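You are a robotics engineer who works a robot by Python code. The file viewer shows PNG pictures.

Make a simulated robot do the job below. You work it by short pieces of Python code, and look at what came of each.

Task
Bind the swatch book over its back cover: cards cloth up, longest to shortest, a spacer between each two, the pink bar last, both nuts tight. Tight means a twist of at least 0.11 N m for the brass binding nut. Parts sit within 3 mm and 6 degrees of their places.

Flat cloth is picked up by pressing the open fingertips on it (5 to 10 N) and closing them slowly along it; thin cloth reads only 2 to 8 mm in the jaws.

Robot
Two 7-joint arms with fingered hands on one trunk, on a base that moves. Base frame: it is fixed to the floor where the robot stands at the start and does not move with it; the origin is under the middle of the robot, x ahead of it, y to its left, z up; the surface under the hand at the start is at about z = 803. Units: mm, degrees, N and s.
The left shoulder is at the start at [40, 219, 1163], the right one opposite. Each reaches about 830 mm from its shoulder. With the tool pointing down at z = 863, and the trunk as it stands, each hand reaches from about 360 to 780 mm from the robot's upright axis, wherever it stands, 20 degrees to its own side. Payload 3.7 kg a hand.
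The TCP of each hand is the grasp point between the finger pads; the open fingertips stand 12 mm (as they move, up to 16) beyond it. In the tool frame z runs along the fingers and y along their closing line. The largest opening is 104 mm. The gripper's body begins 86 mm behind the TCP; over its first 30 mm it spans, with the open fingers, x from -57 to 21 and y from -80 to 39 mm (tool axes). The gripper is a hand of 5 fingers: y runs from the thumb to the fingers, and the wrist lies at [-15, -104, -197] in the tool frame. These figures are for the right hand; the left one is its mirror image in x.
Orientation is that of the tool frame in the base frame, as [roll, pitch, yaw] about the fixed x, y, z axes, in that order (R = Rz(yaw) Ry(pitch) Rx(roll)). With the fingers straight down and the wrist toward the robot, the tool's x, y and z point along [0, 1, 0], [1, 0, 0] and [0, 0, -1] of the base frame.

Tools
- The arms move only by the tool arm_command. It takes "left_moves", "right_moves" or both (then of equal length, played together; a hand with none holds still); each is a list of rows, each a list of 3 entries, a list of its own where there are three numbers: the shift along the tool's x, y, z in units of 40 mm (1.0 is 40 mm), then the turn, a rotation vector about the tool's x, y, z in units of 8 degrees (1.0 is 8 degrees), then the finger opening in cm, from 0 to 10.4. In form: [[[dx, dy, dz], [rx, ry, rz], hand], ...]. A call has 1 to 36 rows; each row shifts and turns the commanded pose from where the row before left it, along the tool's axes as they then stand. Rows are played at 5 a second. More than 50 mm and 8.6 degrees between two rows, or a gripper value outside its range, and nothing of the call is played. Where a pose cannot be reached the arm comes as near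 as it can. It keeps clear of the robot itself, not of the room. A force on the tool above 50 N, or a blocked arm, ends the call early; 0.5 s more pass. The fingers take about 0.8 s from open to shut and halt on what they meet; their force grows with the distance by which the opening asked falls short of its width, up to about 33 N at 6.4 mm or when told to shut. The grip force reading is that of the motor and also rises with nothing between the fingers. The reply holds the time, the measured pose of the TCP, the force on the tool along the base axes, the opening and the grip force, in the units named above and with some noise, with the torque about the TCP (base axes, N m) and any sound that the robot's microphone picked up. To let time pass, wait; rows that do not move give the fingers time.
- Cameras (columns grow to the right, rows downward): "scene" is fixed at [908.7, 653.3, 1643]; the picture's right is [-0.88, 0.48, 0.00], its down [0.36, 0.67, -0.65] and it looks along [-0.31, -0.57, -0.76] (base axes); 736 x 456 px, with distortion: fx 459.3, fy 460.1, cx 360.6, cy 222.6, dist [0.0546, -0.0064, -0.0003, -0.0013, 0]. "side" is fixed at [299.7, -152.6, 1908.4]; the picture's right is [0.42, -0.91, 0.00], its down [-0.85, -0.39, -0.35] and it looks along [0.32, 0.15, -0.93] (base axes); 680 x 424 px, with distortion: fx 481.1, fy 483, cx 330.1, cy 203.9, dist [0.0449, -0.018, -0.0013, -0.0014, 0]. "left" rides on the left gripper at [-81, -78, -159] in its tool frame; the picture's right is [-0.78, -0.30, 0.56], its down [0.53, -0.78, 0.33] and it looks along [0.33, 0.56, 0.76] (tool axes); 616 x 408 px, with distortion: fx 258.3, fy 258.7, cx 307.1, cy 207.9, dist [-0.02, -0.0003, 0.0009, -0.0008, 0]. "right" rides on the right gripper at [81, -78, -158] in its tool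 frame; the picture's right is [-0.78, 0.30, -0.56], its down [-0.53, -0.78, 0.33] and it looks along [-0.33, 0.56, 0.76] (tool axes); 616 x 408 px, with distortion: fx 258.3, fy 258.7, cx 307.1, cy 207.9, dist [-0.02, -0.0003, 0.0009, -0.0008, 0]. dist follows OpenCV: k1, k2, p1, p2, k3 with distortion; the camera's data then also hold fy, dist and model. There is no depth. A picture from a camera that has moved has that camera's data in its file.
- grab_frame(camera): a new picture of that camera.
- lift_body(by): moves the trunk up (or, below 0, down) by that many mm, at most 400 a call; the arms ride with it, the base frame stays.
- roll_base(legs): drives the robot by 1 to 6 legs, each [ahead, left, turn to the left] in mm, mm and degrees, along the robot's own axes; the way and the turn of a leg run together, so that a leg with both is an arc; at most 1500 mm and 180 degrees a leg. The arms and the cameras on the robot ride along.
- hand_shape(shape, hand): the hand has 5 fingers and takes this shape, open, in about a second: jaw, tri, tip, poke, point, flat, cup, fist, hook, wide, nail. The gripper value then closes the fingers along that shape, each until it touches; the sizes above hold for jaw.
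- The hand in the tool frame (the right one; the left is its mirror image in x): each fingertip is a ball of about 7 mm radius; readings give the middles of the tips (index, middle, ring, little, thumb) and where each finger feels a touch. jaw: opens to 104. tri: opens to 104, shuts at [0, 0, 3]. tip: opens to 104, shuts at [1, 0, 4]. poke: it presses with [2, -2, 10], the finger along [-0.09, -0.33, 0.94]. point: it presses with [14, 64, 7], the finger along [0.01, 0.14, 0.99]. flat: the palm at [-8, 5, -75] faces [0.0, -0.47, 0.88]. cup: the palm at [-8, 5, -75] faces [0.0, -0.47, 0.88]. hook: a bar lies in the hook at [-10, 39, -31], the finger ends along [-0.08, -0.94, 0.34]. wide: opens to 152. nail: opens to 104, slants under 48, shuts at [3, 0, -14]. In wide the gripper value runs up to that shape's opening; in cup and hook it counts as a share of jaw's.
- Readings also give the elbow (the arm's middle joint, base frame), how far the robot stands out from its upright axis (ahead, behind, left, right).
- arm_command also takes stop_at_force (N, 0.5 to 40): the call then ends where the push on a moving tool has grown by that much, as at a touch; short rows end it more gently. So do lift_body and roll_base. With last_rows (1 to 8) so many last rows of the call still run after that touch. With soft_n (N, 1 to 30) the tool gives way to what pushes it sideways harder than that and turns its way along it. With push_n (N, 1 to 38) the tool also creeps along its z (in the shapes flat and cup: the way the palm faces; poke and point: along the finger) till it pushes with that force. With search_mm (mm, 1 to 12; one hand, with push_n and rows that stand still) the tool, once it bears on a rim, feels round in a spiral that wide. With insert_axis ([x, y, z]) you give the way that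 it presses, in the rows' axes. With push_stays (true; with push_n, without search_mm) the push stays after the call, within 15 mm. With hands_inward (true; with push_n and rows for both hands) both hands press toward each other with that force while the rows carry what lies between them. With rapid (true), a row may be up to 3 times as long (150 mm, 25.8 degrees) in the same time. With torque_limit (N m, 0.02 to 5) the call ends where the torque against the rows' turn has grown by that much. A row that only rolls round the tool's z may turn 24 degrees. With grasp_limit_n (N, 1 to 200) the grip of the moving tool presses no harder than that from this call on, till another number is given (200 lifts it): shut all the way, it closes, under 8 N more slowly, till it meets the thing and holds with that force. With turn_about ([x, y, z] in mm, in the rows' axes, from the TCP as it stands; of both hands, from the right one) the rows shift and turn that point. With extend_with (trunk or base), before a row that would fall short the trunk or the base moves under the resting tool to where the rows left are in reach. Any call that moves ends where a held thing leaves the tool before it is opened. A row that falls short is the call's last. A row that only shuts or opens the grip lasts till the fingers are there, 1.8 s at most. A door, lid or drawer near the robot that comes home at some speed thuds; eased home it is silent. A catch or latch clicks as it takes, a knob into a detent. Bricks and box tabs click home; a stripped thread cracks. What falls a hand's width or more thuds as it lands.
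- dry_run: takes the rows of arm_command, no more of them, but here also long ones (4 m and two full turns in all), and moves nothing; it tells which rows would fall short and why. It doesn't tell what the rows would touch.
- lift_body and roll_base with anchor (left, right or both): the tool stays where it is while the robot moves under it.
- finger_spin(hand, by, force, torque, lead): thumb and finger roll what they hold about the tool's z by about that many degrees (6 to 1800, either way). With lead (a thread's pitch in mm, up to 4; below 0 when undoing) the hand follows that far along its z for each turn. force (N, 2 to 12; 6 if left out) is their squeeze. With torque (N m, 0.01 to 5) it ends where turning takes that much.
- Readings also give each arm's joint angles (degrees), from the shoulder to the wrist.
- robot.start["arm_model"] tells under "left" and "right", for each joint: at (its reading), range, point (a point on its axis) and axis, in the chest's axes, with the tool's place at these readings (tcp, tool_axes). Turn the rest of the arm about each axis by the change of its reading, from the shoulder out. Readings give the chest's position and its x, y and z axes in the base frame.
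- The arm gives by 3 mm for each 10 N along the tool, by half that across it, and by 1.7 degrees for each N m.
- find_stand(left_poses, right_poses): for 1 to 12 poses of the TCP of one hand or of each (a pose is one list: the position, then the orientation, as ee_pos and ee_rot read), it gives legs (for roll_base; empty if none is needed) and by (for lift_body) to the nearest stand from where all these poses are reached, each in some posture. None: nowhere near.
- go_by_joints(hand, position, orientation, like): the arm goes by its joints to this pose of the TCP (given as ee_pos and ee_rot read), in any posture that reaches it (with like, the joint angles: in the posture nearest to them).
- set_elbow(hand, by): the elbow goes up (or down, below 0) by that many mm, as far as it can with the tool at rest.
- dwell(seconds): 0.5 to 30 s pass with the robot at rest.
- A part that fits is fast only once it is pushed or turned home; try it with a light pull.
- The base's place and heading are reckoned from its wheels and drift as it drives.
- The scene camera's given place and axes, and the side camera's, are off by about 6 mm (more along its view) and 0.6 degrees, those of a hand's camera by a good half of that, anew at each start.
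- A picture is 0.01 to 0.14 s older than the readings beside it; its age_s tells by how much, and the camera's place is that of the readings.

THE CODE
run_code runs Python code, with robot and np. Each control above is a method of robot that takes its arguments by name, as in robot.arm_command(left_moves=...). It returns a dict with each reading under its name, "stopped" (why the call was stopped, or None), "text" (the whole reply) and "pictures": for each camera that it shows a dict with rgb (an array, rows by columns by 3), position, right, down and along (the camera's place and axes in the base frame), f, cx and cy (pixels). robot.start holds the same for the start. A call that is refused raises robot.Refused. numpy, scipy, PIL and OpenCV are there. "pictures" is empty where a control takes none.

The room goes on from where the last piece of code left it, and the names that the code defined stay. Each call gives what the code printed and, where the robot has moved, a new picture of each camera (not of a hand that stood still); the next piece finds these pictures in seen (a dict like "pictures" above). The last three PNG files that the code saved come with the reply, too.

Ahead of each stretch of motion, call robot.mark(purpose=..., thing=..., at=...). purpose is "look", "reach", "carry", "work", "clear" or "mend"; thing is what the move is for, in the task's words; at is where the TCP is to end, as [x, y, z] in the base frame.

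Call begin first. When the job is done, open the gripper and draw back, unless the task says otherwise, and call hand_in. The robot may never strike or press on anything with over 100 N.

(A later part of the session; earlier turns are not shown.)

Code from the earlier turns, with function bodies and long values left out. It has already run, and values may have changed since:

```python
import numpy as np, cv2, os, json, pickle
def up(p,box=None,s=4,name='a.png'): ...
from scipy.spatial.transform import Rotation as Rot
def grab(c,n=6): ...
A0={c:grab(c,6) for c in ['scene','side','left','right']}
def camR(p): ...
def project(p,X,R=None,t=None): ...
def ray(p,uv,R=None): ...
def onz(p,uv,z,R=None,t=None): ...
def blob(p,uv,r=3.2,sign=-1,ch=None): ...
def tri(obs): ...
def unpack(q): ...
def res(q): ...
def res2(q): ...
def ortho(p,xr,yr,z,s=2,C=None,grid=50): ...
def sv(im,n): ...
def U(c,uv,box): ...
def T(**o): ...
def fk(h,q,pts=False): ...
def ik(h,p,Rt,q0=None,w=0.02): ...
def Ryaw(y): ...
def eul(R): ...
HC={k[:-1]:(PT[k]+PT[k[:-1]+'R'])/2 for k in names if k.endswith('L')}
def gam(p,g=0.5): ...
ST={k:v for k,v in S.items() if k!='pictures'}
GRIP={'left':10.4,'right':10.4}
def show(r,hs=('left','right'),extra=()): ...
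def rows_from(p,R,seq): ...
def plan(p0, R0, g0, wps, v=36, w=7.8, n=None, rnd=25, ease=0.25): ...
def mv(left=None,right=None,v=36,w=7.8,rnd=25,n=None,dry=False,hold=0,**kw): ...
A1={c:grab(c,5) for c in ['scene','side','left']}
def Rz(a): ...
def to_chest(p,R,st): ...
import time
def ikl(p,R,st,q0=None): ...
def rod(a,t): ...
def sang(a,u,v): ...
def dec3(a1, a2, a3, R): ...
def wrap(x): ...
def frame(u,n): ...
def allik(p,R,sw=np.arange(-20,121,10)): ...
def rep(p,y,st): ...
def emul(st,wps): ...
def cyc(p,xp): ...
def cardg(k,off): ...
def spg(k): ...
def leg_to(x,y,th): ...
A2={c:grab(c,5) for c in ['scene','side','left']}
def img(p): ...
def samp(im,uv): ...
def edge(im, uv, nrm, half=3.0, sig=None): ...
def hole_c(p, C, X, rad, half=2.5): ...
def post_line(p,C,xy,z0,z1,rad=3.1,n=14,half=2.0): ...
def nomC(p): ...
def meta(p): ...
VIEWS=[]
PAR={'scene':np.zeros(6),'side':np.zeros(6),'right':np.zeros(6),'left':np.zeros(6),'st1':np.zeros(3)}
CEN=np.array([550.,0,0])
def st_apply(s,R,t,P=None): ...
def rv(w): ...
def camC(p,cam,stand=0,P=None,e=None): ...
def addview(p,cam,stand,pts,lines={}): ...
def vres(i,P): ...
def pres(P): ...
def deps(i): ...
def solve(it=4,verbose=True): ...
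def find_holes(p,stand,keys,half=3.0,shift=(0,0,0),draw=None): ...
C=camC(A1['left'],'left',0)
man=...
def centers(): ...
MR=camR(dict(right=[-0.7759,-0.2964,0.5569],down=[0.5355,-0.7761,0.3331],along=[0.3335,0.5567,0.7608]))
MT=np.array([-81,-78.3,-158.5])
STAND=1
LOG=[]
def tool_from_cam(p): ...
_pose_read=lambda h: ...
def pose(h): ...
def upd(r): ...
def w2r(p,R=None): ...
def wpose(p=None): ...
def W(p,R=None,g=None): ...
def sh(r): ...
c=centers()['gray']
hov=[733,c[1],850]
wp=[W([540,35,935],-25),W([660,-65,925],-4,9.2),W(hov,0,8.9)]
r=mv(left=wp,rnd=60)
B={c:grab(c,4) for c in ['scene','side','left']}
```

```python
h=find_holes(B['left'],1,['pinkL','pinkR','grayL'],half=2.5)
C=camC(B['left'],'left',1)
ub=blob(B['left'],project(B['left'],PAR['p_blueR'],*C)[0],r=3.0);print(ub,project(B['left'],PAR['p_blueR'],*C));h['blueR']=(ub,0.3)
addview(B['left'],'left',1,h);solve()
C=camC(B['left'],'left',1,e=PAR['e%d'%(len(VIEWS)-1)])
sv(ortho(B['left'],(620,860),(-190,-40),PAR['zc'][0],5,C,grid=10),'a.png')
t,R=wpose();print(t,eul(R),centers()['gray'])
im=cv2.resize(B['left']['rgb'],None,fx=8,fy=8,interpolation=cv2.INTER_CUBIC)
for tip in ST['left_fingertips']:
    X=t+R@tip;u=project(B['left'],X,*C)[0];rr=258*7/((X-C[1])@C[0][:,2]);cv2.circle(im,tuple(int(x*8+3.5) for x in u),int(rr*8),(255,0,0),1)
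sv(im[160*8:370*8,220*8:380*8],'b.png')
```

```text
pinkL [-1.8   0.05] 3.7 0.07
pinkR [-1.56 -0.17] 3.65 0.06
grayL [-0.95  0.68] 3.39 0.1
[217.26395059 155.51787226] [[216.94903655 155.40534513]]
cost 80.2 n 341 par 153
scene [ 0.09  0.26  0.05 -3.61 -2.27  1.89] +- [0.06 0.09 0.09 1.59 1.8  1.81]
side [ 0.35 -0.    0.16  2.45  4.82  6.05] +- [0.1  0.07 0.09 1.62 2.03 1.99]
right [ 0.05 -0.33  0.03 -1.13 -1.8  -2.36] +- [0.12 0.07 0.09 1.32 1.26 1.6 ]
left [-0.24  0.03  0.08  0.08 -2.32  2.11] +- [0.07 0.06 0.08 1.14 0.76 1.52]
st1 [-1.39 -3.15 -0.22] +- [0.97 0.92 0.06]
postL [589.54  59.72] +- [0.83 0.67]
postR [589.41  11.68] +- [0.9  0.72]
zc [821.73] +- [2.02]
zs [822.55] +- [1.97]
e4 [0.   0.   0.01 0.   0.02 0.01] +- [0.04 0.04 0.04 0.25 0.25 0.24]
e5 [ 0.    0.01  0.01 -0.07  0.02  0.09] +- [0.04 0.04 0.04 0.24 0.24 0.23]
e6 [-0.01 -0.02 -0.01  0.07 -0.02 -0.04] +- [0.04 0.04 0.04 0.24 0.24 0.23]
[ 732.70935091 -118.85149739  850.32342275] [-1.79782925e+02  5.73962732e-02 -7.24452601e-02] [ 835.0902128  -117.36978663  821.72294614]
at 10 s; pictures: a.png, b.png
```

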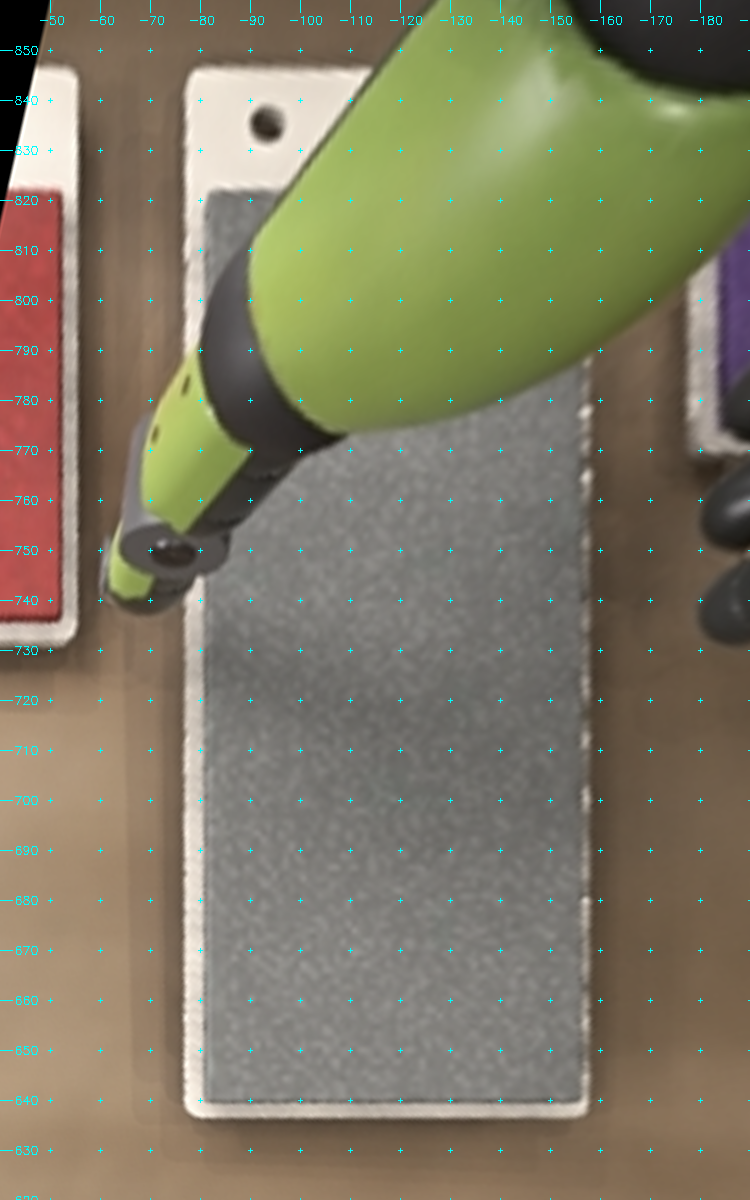

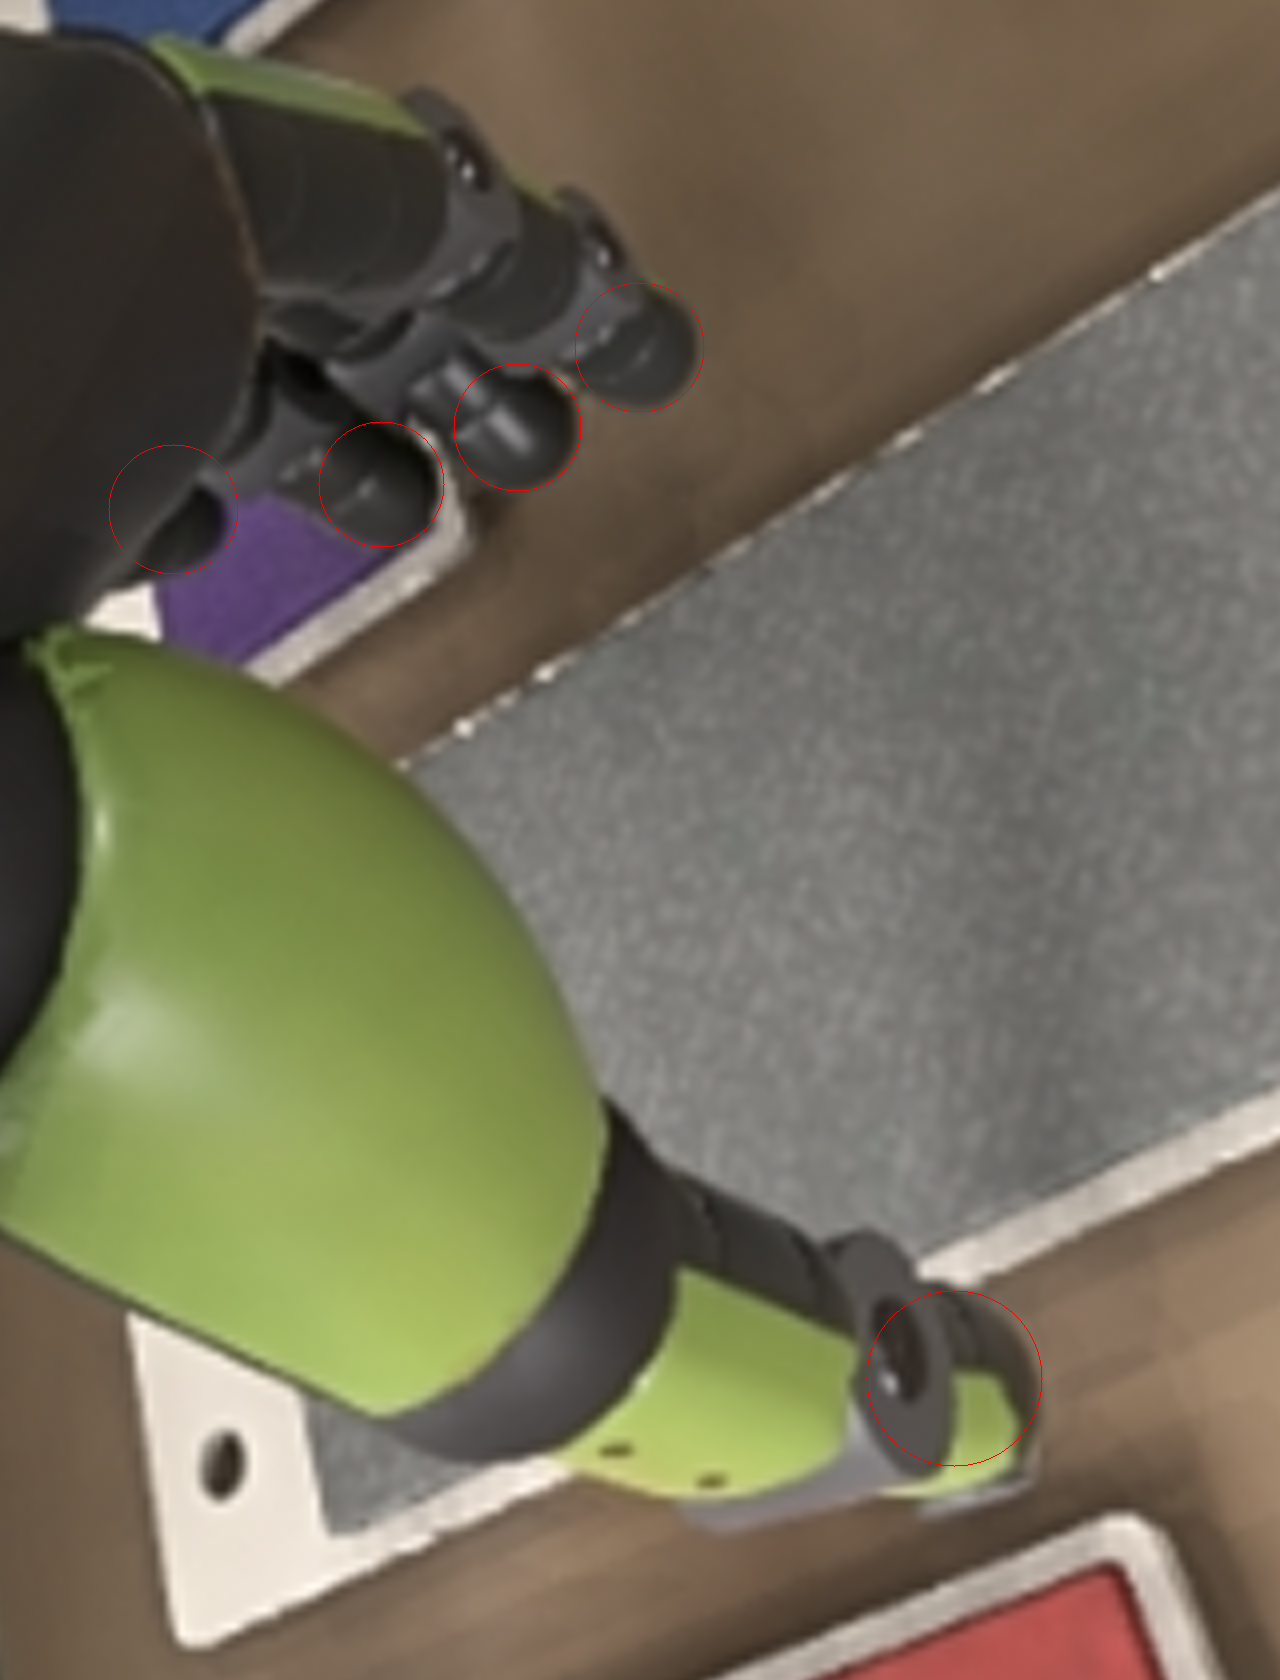

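```python
def line_rows(dw,n,g=None,R1=None,ease=False):
    # n equal rows, a world shift dw and (if given) a turn to world orientation R1
    t,R=wpose();g0=GRIP['left'];g=g0 if g is None else g;seq=[]
    w=np.zeros(3) if R1 is None else Rot.from_matrix(R1@R.T).as_rotvec()
    for i in range(1,n+1): seq.append((t+np.array(dw,float)*i/n,Rot.from_rotvec(w*i/n).as_matrix()@R,g))
    GRIP['left']=g;return rows_from(t,R,seq)
def go(p,n,g=None,R1=None,hold=0,**kw):
    rows=line_rows(np.array(p,float)-wpose()[0],n,g,R1);rows+=[[[0,0,0],[0,0,0],GRIP['left']]]*hold
    return upd(robot.arm_command(left_moves=rows,**kw))
def grip(g,n=1,**kw):
    GRIP['left']=g;return upd(robot.arm_command(left_moves=[[[0,0,0],[0,0,0],g]]*n,**kw))
c=centers()['gray'];a=PAR['p_grayL']-PAR['p_grayR'];print(np.degrees(np.arctan2(-a[0],a[1])))
t,R=wpose();tg=np.array([738,c[1]-0.6,821.5])
seq=[(np.r_[t[:2]*.4+tg[:2]*.6,t[2]-5],Ryaw(-0.1),8.55),(np.r_[tg[:2],t[2]-11],Ryaw(-0.1),8.55)]+[(np.r_[tg[:2],z],Ryaw(-0.1),8.55) for z in np.linspace(t[2]-11,tg[2],5)[1:]]
GRIP['left']=8.55
r=upd(robot.arm_command(left_moves=rows_from(t,R,seq),stop_at_force=4));sh(r)
G0=grab('left',3);up(G0,(150,130,520,408),4,'a.png')
```

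```text
-0.2167591338234081
t 12.1 stopped: None | world [ 738.2 -119.1  823.8] [ 1.7976e+02 -1.0000e-01 -1.4000e-01] | read [740.4, -115.8, 823.5] [179.7, -0.2, -0.1]
  F [0.3, 0.8, 2.7] T [-0.13, 0.0, -0.02] w 84.8 gf 0.2 q [68.3, 38.3, -47.7, 37.1, 88.3, -70.9, -58.3]
  tips [[-5.7, 49.6, 4.1], [11.5, 49.7, 3.7], [27.7, 51.5, 0.0], [43.1, 51.1, -15.6], [0.2, -50.5, 3.5]]
   {'left_touch': [None, [9.6, 51.1, 12.1], None, None, None]}
at 12 s; pictures: scene, left, side, a.png
```

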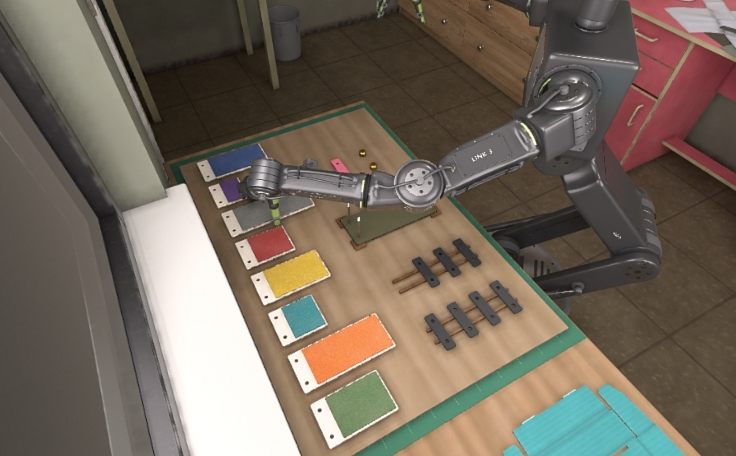

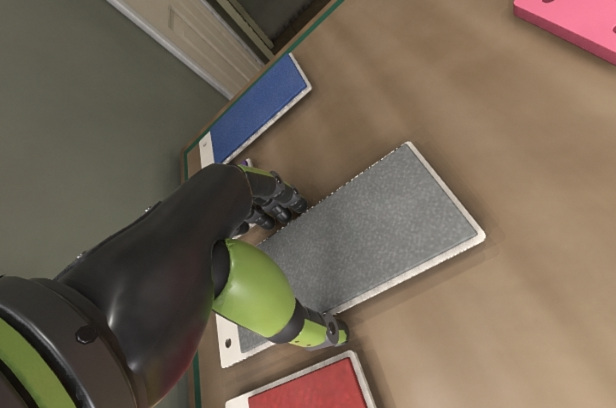

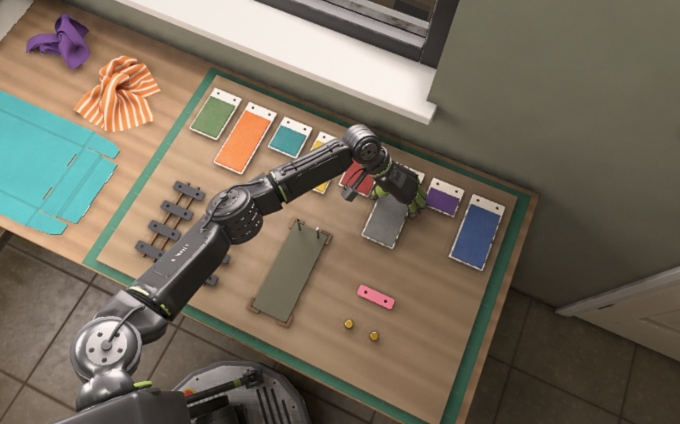

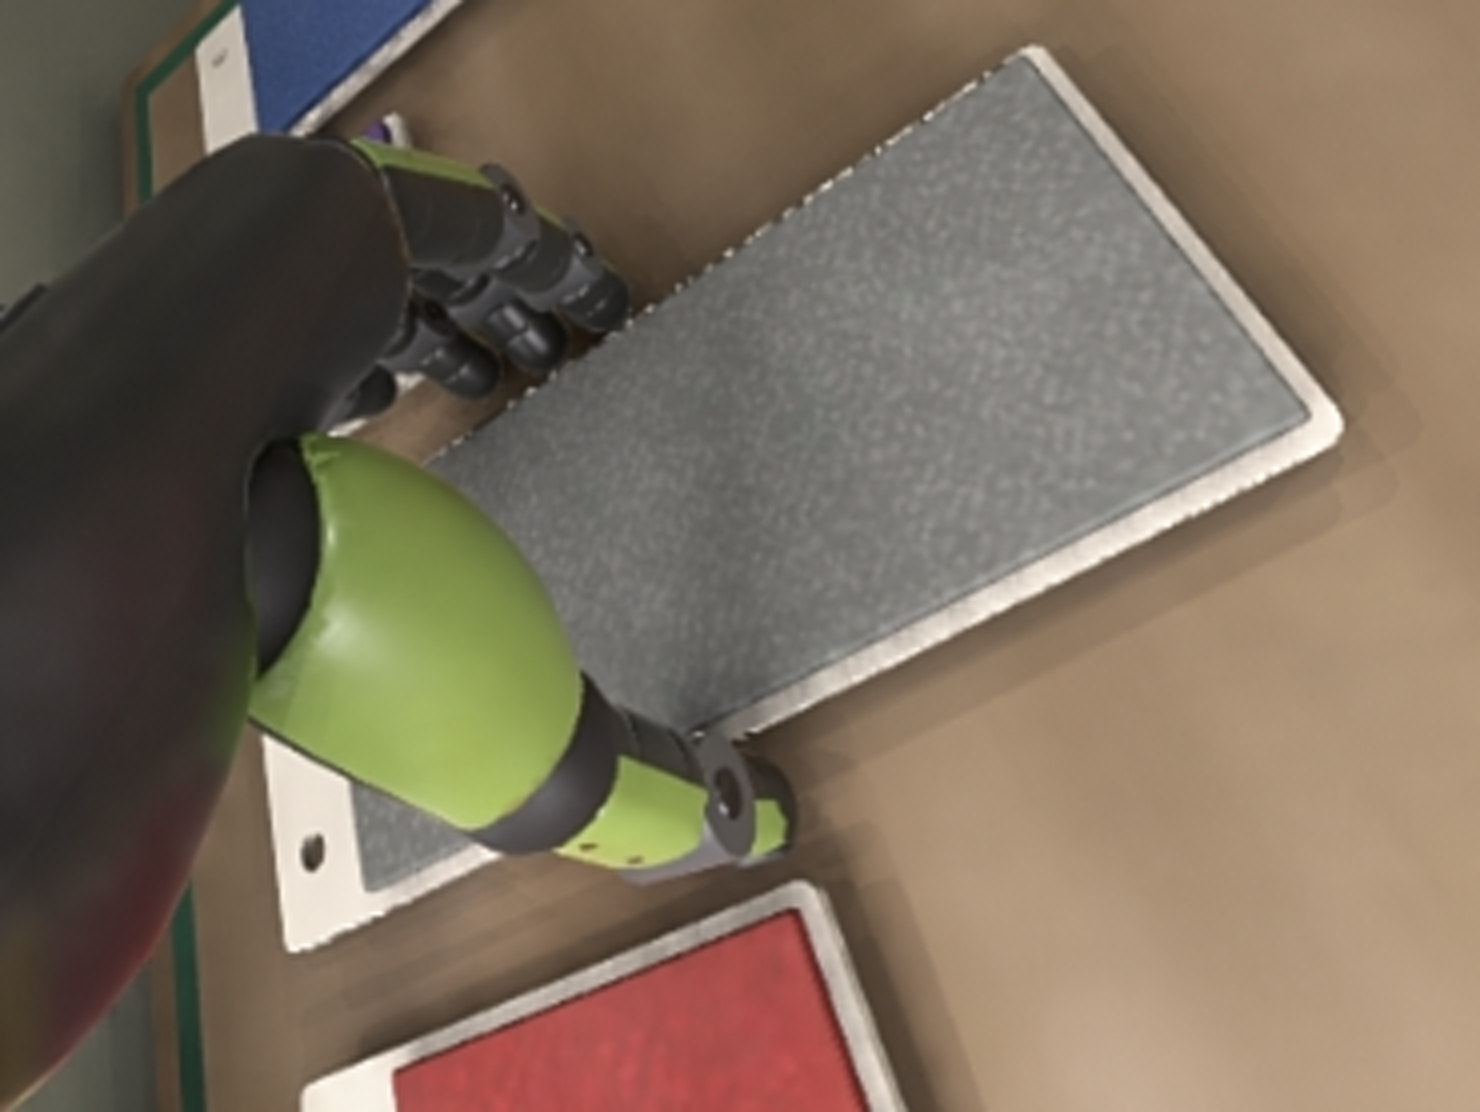

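```python
GRIP['left']=7.4
r=upd(robot.arm_command(left_moves=[[[0,0,-0.6/40],[0,0,0],8.55],[[0,0,0],[0,0,0],7.4],[[0,0,0],[0,0,0],7.4]],grasp_limit_n=12));sh(r)
G1=grab('left',3);up(G1,(150,130,520,408),4,'a.png')
```

```text
t 13.2 stopped: None | world [ 736.1 -118.7  822.5] [ 1.7987e+02 -9.0000e-02 -2.3000e-01] | read [739.4, -114.8, 823.4] [179.7, -0.2, -0.1]
  F [0.5, 0.2, 3.3] T [0.01, -0.02, 0.0] w 78.3 gf 12.4 q [68.0, 38.5, -47.6, 37.7, 88.3, -70.9, -58.0]
  tips [[-6.5, 45.2, 3.8], [10.4, 46.5, 3.4], [27.0, 45.0, -0.5], [41.6, 43.2, -13.4], [0.7, -46.1, 4.3]]
   {'left_mean force': [0.52, -0.48, 3.2], 'left_touch': [[-6.2, 39.9, 4.1], [8.4, 44.1, 9.4], [26.9, 39.6, 0.6], None, [-1.4, -41.8, 4.9]]}
at 13 s; pictures: scene, left, side, a.png
```

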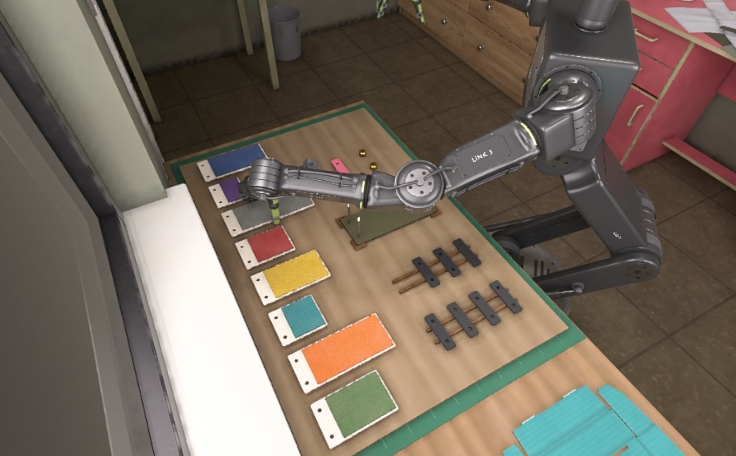

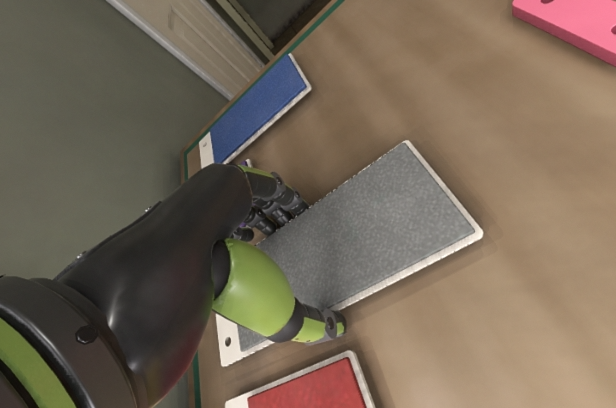

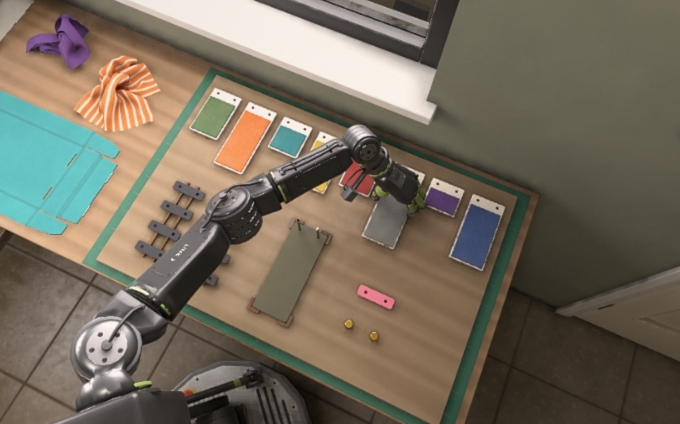

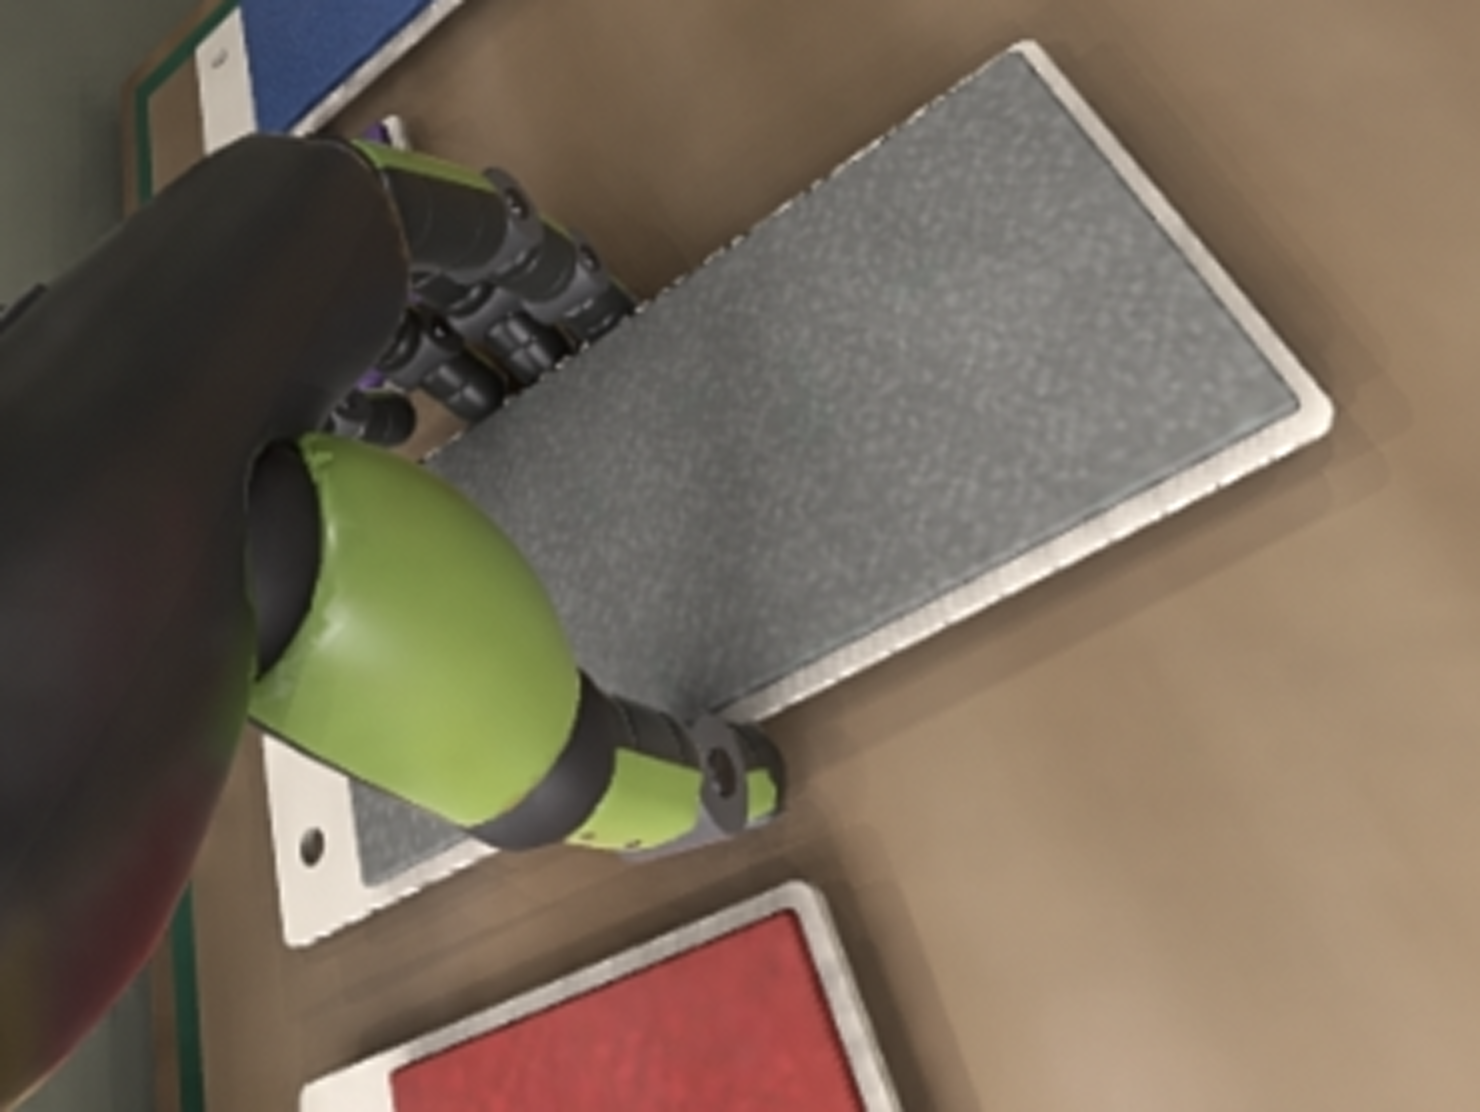

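```python
LEN=dict(gray=210,orange=191.3,blue=172.6,yellow=153.9,green=135.1,red=116.4,teal=97.7,purple=79)
SPN=['i0','i1','i2','o0','o1','o2','o3']
KIND={**{k:'card' for k in LEN},**{k:'sp' for k in SPN},'pink':'pink','cover':'cover'}
Q={k:PAR[k].copy() for k in('scene','side','right','left','st1')}
cc=centers()
for k in cc: Q['o_'+k]=np.r_[cc[k],-0.15,0,0]
Q['o_cover']=np.r_[(PAR['postL']+PAR['postR'])/2,818.5,-0.15,0,0]
Q['hs']=np.array([48.05])
Q['s_card']=np.array([11.4,40,3,-13,37,3,1.5,210,18.7])  # head, half width, thick, cloth start, cloth half width, cloth end margin, cloth thick, longest, step
Q['s_sp']=np.array([11,11,40,3.]);Q['s_pink']=np.array([12.5,12.5,43,7.]);Q['s_cover']=np.array([14,203,43,5.])
S0={k:Q[k].copy() for k in Q if k.startswith('s_')}
ORDER=['gray','orange','blue','yellow','green','red','teal','purple']
def prisms(k,P):
    s=P['s_'+KIND[k]]
    if KIND[k]=='card':
        L=s[7]-s[8]*ORDER.index(k);return [(s[0]-L,s[0],s[1],-s[2],0),(s[0]-L+s[5],s[3],s[4],0,s[6])]
    return [(-s[1],s[0],s[2],-s[3],0)]
def oRt(o): return rod(np.array([0,0,1.]),np.radians(o[3]))@rod(np.array([0,1.,0]),np.radians(o[4]))@rod(np.array([1.,0,0]),np.radians(o[5])),o[:3]
def lpts(k,P,E):
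    # E rows: prism, a (0..1 along x), b (-1..1 along y), top(1)/bottom(0)
    B=np.array(prisms(k,P))[E[:,0].astype(int)]
    return np.c_[B[:,0]+E[:,1]*(B[:,1]-B[:,0]),E[:,2]*B[:,2],B[:,3]+E[:,3]*(B[:,4]-B[:,3])]
def wpts(k,P,E,o=None):
    R,t=oRt(P['o_'+k] if o is None else o);return lpts(k,P,E)@R.T+t
def holeX(k,s,P,o=None):
    R,t=oRt(P['o_'+k] if o is None else o);return t+R[:,1]*P['hs'][0]/2*(1 if s=='L' else -1)
HM=np.zeros((408,616),np.uint8)
cv2.fillPoly(HM,[np.array([(0,270),(55,274),(80,245),(215,161),(245,163),(282,170),(309,198),(309,212),(285,226),(266,243),(290,283),(299,303),(335,311),(354,335),(354,360),(310,356),(270,345),(213,316),(190,360),(155,408),(0,408)])],1)
HM=cv2.dilate(HM,np.ones((7,7),np.uint8))
def hidden(X,t,P,me,objs):
    hid=np.zeros(len(X),bool)
    for k in objs:
        R,o=oRt(P['o_'+k]);Xl=(X-o)@R;tl=(t-o)@R
        for j,(x0,x1,hw,z0,z1) in enumerate(prisms(k,P)):
            if (k,j)==me: continue
            mg=0.2 if k==me[0] else 2.0
            for z in(z0,z1):
                u=(z-Xl[:,2])/(tl[2]-Xl[:,2]);Y=Xl+u[:,None]*(tl-Xl)
                hid|=(z-Xl[:,2]>0.3)&(Y[:,0]>x0-mg)&(Y[:,0]<x1+mg)&(np.abs(Y[:,1])<hw+mg)
    return hid
def get_edges(p,C,P,objs,half=2.5,mask=None,step=6.0,minst=7,occ=None):
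    im=img(p);out={};H_,W_=im.shape[:2]
    for k in objs:
        R,o=oRt(P['o_'+k]);tl=(C[1]-o)@R;EE=[];UU=[];NN=[]
        for j,(x0,x1,hw,z0,z1) in enumerate(prisms(k,P)):
            nx=max(int((x1-x0-9)/step),3);ny=max(int((2*hw-9)/step),3);a=np.linspace(4.5/(x1-x0),1-4.5/(x1-x0),nx);b=np.linspace(-1+4.5/hw,1-4.5/hw,ny)
            for E,vis,d in ((np.c_[0*a+j,a,0*a+1],tl[1]>hw,(0,.002,0,0)),(np.c_[0*a+j,a,0*a-1],tl[1]<-hw,(0,.002,0,0)),(np.c_[0*b+j,0*b,b],tl[0]<x0,(0,0,.002,0)),(np.c_[0*b+j,0*b+1,b],tl[0]>x1,(0,0,.002,0))):
                E=np.c_[E,np.full(len(E),0. if vis else 1.)];X=wpts(k,P,E);uv=project(p,X,*C);tg=project(p,wpts(k,P,E+d),*C)-uv;tg/=np.linalg.norm(tg,axis=1,keepdims=True);n=np.c_[-tg[:,1],tg[:,0]]
                Xc=(X-C[1])@C[0]
                ok=(Xc[:,2]>40)&(np.hypot(Xc[:,0],Xc[:,1])<1.6*Xc[:,2])&(uv[:,0]>4)&(uv[:,0]<W_-5)&(uv[:,1]>4)&(uv[:,1]<H_-5)&~hidden(X,C[1],P,(k,j),occ or objs)
                if KIND[k]=='card' and not(E[0,1]==1 and E[-1,1]==1):
                    # the white margin must be wide enough in the picture to tell its two edges apart
                    E2=E.copy();E2[:,0]=1-j;X2=wpts(k,P,E2);tt=X[-1]-X[0];tt/=np.linalg.norm(tt);X2=X2-np.outer((X2-X)@tt,tt)
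                    gap=np.abs(((project(p,X2,*C)-uv)*n).sum(1));ok&=gap>2.2
                if mask is not None: ok[ok]&=mask[np.round(uv[ok,1]).astype(int),np.round(uv[ok,0]).astype(int)]==0
                if ok.sum()==0: continue
                off,st=edge(im,uv[ok],n[ok],half);g=(st>minst)&(np.abs(off)<half+.5)
                EE.append(E[ok][g]);UU.append((uv[ok]+n[ok]*off[:,None])[g]);NN.append(n[ok][g])
        if EE and sum(map(len,EE)): out[k]=(np.vstack(EE),np.vstack(UU),np.vstack(NN))
    return out
def cres(v,P):
    e=P.get(v['e']);C=camC(v['p'],v['cam'],v['stand'],P,e);r=[];XX=[];
    if v['pts']:
        ks=list(v['pts']);r.append(((project(v['p'],np.array([holeX(k[:-1],k[-1],P) for k in ks]),*C)-np.array([v['pts'][k][0] for k in ks]))/np.array([v['pts'][k][1] for k in ks])[:,None]).ravel())
    for k,(uv,sg) in v['lines'].items():
        d=ray(v['p'],uv,C[0])[0];a=holeX('cover',k[-1],P)[:2]-C[1][:2];r.append([(d[0]*a[1]-d[1]*a[0])/np.hypot(d[0],d[1])/sg])
    if v['edges']:
        X=np.vstack([wpts(k,P,E[0]) for k,E in v['edges'].items()]);UV=np.vstack([E[1] for E in v['edges'].values()]);N=np.vstack([E[2] for E in v['edges'].values()])
        r.append(((project(v['p'],X,*C)-UV)*N).sum(1)/v.get('es',0.45))
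    if e is not None: r.append(e/np.r_[[0.12]*3,[0.8]*3])
    return np.concatenate(r)
def cdeps(v):
    ob={k[:-1] for k in v['pts']}|set(v['edges'])|({'cover'} if v['lines'] else set())
    return {v['cam'],'st%d'%v['stand'],v['e'],'hs'}|{'o_'+k for k in ob}|{'s_'+KIND[k] for k in v['edges']}
def cpri(P):
    r=[P['scene']/[.4,.4,.4,4,4,7],P['side']/[.4,.4,.4,4,4,7],P['right']/[.25,.25,.25,2.2,2.2,3.5],P['left']/[.25,.25,.25,2.2,2.2,3.5]]
    r+=[P[k]/[15,15,2] for k in P if k.startswith('st')]+[(P[k]-S0[k])/3 for k in S0]+[P['o_'+k][4:]/0.01 for k in KIND]
    for g in(list(LEN),SPN):
        z=np.array([P['o_'+k][2] for k in g]);r.append((z-z.mean())/0.05)
    return np.concatenate(r)
def gn(P,keys,blocks,it=3,hub=2.0):
    off=np.r_[0,np.cumsum([len(P[k]) for k in keys])]
    for _ in range(it):
        H=np.eye(off[-1])*1e-6;g=np.zeros(off[-1]);cost=0;n=0
        for f,dp,rob in blocks:
            r0=f(P);w=1/(1+(r0/hub)**2) if rob else np.ones(len(r0));J=[];idx=[]
            for j,k in enumerate(keys):
                if dp is None or k in dp:
                    for a in range(len(P[k])):
                        P[k][a]+=1e-4;J.append((f(P)-r0)/1e-4);P[k][a]-=1e-4;idx.append(off[j]+a)
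            if not J: continue
            J=np.array(J).T;H[np.ix_(idx,idx)]+=J.T@(J*w[:,None]);g[idx]+=J.T@(r0*w);cost+=(r0*r0*w).sum();n+=len(r0)
        d=-np.linalg.solve(H,g)
        for j,k in enumerate(keys): P[k]+=d[off[j]:off[j+1]]
    sd=np.sqrt(np.diag(np.linalg.inv(H)));return cost,n,{k:sd[off[j]:off[j+1]] for j,k in enumerate(keys)}
V=[]
for i,(v,p) in enumerate(zip(VIEWS,[A0['scene'],A0['side'],A0['left'],A0['right'],A1['left'],A2['left'],B['left']])):
    V.append(dict(v,full=p,edges={},e='e%d'%i))
    if v['cam']=='left': Q['e%d'%i]=np.zeros(6)
m_=meta(G0);m_['_R']=camR(G0);V.append(dict(p=m_,full=G0,cam='left',stand=1,pts={},lines={},edges={},e='e7'));Q['e7']=np.zeros(6)
def vC(v,P=None): P=P or Q;return camC(v['p'],v['cam'],v['stand'],P,P.get(v['e']))
def draw(v,name,P=None,s=3,box=None):
    P=P or Q;im=cv2.resize(v['full']['rgb'],None,fx=s,fy=s,interpolation=cv2.INTER_CUBIC);C=vC(v,P)
    for k,(E,uv,n) in v['edges'].items():
        m=project(v['p'],wpts(k,P,E),*C);r=((m-uv)*n).sum(1)
        for a,b,c in zip(m,uv,r):
            cv2.circle(im,tuple(int(round(x*s+(s-1)/2)) for x in a),2,(0,255,0) if abs(c)<.5 else (255,255,0) if abs(c)<1 else (255,0,0),-1)
    for k,(uv,sg) in v['pts'].items(): cv2.drawMarker(im,tuple(int(round(x*s+(s-1)/2)) for x in project(v['p'],holeX(k[:-1],k[-1],P),*C)[0]),(0,255,255),cv2.MARKER_CROSS,7,1)
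    if box: im=im[box[1]*s:box[3]*s,box[0]*s:box[2]*s]
    sv(im,name)
t0=time.time()
for half in(3,2,1.5):
    for v in V:
        if v['cam']=='left': v['edges']=get_edges(v['full'],vC(v),Q,list(KIND),half,HM)
    cost,n,sd=gn(Q,list(Q),[(lambda P,v=v:cres(v,P),cdeps(v),True) for v in V]+[(cpri,None,False)],2)
    print(round(cost),n,time.time()-t0)
for k in Q: print(k,Q[k].round(2),'+-',sd[k].round(2))
draw(V[6],'a.png');draw(V[5],'b.png');draw(V[2],'c.png')
```

```text
1072 1550 4.41964864730835
548 1501 9.030413150787354
525 1563 13.43412709236145
scene [ 0.    0.06  0.16 -1.95 -3.67  1.78] +- [0.06 0.09 0.1  1.7  1.72 2.12]
side [0.46 0.11 0.09 2.02 6.28 4.94] +- [0.1  0.07 0.11 1.72 2.02 2.27]
right [ 0.11 -0.25  0.05 -0.09 -1.51 -1.85] +- [0.14 0.07 0.09 1.4  1.42 1.7 ]
left [-0.15 -0.08  0.11  1.05 -2.44  2.44] +- [0.09 0.08 0.1  1.25 0.91 1.61]
st1 [ 1.15 -4.25 -0.15] +- [1.5  1.35 0.11]
o_blue [ 8.3697e+02 -3.2333e+02  8.2176e+02 -1.0000e-02  0.0000e+00  0.0000e+00] +- [1.97 1.75 2.1  0.16 0.01 0.01]
o_gray [ 8.3712e+02 -1.1871e+02  8.2178e+02 -8.0000e-02  0.0000e+00  0.0000e+00] +- [1.7  1.45 2.1  0.12 0.01 0.01]
o_green [ 8.3764e+02  3.9280e+02  8.2176e+02  8.0000e-02  0.0000e+00 -0.0000e+00] +- [1.37 1.2  2.1  0.27 0.01 0.01]
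o_i0 [ 5.1179e+02  2.1527e+02  8.2135e+02 -1.0000e-02  0.0000e+00  0.0000e+00] +- [0.98 0.82 2.1  0.24 0.01 0.01]
o_i1 [ 4.5644e+02  2.1528e+02  8.2135e+02 -6.0000e-02  0.0000e+00 -0.0000e+00] +- [0.94 0.8  2.1  0.16 0.01 0.01]
o_i2 [ 4.0123e+02  2.1534e+02  8.2134e+02 -5.0000e-02  0.0000e+00 -0.0000e+00] +- [0.91 0.79 2.1  0.17 0.01 0.01]
o_o0 [ 5.6735e+02  3.4563e+02  8.2137e+02 -7.0000e-02  0.0000e+00 -0.0000e+00] +- [1.02 0.85 2.1  0.33 0.01 0.01]
o_o1 [ 5.1188e+02  3.4564e+02  8.2134e+02 -1.5000e-01  0.0000e+00 -0.0000e+00] +- [0.94 0.81 2.1  0.32 0.01 0.01]
o_o2 [4.5659e+02 3.4549e+02 8.2134e+02 3.3000e-01 0.0000e+00 0.0000e+00] +- [0.89 0.78 2.1  0.38 0.01 0.01]
o_o3 [ 4.0144e+02  3.4587e+02  8.2134e+02  4.0000e-02  0.0000e+00 -0.0000e+00] +- [0.88 0.76 2.1  0.31 0.01 0.01]
o_orange [ 8.3750e+02  2.9032e+02  8.2177e+02  2.0000e-02 -0.0000e+00  0.0000e+00] +- [1.38 1.18 2.1  0.26 0.01 0.01]
o_pink [ 5.2110e+02 -1.6571e+02  8.1744e+02 -1.0000e-02  0.0000e+00  0.0000e+00] +- [1.4  1.29 2.1  0.15 0.01 0.01]
o_purple [ 8.3706e+02 -2.2109e+02  8.2178e+02  3.3000e-01  0.0000e+00  0.0000e+00] +- [1.83 1.6  2.1  0.23 0.01 0.01]
o_red [ 8.3721e+02 -1.6530e+01  8.2175e+02  8.0000e-02 -0.0000e+00  0.0000e+00] +- [1.58 1.34 2.1  0.14 0.01 0.01]
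o_teal [ 8.3744e+02  1.8818e+02  8.2177e+02 -2.9000e-01 -0.0000e+00  0.0000e+00] +- [1.42 1.2  2.1  0.24 0.01 0.01]
o_yellow [ 8.3738e+02  8.5960e+01  8.2178e+02 -2.8000e-01  0.0000e+00 -0.0000e+00] +- [1.49 1.25 2.1  0.24 0.01 0.01]
o_cover [ 5.9118e+02  3.4860e+01  8.1740e+02 -1.4000e-01  0.0000e+00 -0.0000e+00] +- [1.2  1.03 2.12 0.13 0.01 0.01]
hs [48.2] +- [0.11]
s_card [ 11.33  39.99   3.22 -16.29  36.87   2.98   3.15 209.8   19.12] +- [0.16 0.11 0.13 0.58 0.11 0.08 0.58 0.52 0.05]
s_sp [11.04 10.98 40.46  0.64] +- [0.08 0.07 0.11 0.21]
s_pink [14.85 12.08 42.7   2.41] +- [0.37 0.12 0.3  0.59]
s_cover [ 14.81 205.23  44.53   3.29] +- [0.28 0.45 0.17 0.57]
e2 [-0.11 -0.02  0.02  0.33 -0.01 -0.19] +- [0.08 0.08 0.09 0.74 0.73 0.57]
e4 [-0.04 -0.19  0.   -0.28  0.18 -1.09] +- [0.07 0.08 0.09 0.74 0.75 0.6 ]
e5 [ 0.01  0.01  0.04 -0.18  0.03  1.05] +- [0.09 0.09 0.07 0.69 0.68 0.46]
e6 [-0.03 -0.09 -0.05 -0.22  0.21  0.04] +- [0.07 0.07 0.07 0.55 0.53 0.46]
e7 [ 0.19  0.06 -0.    0.42 -0.25  0.06] +- [0.07 0.07 0.07 0.55 0.54 0.48]
at 13 s; pictures: a.png, b.png, c.png
```

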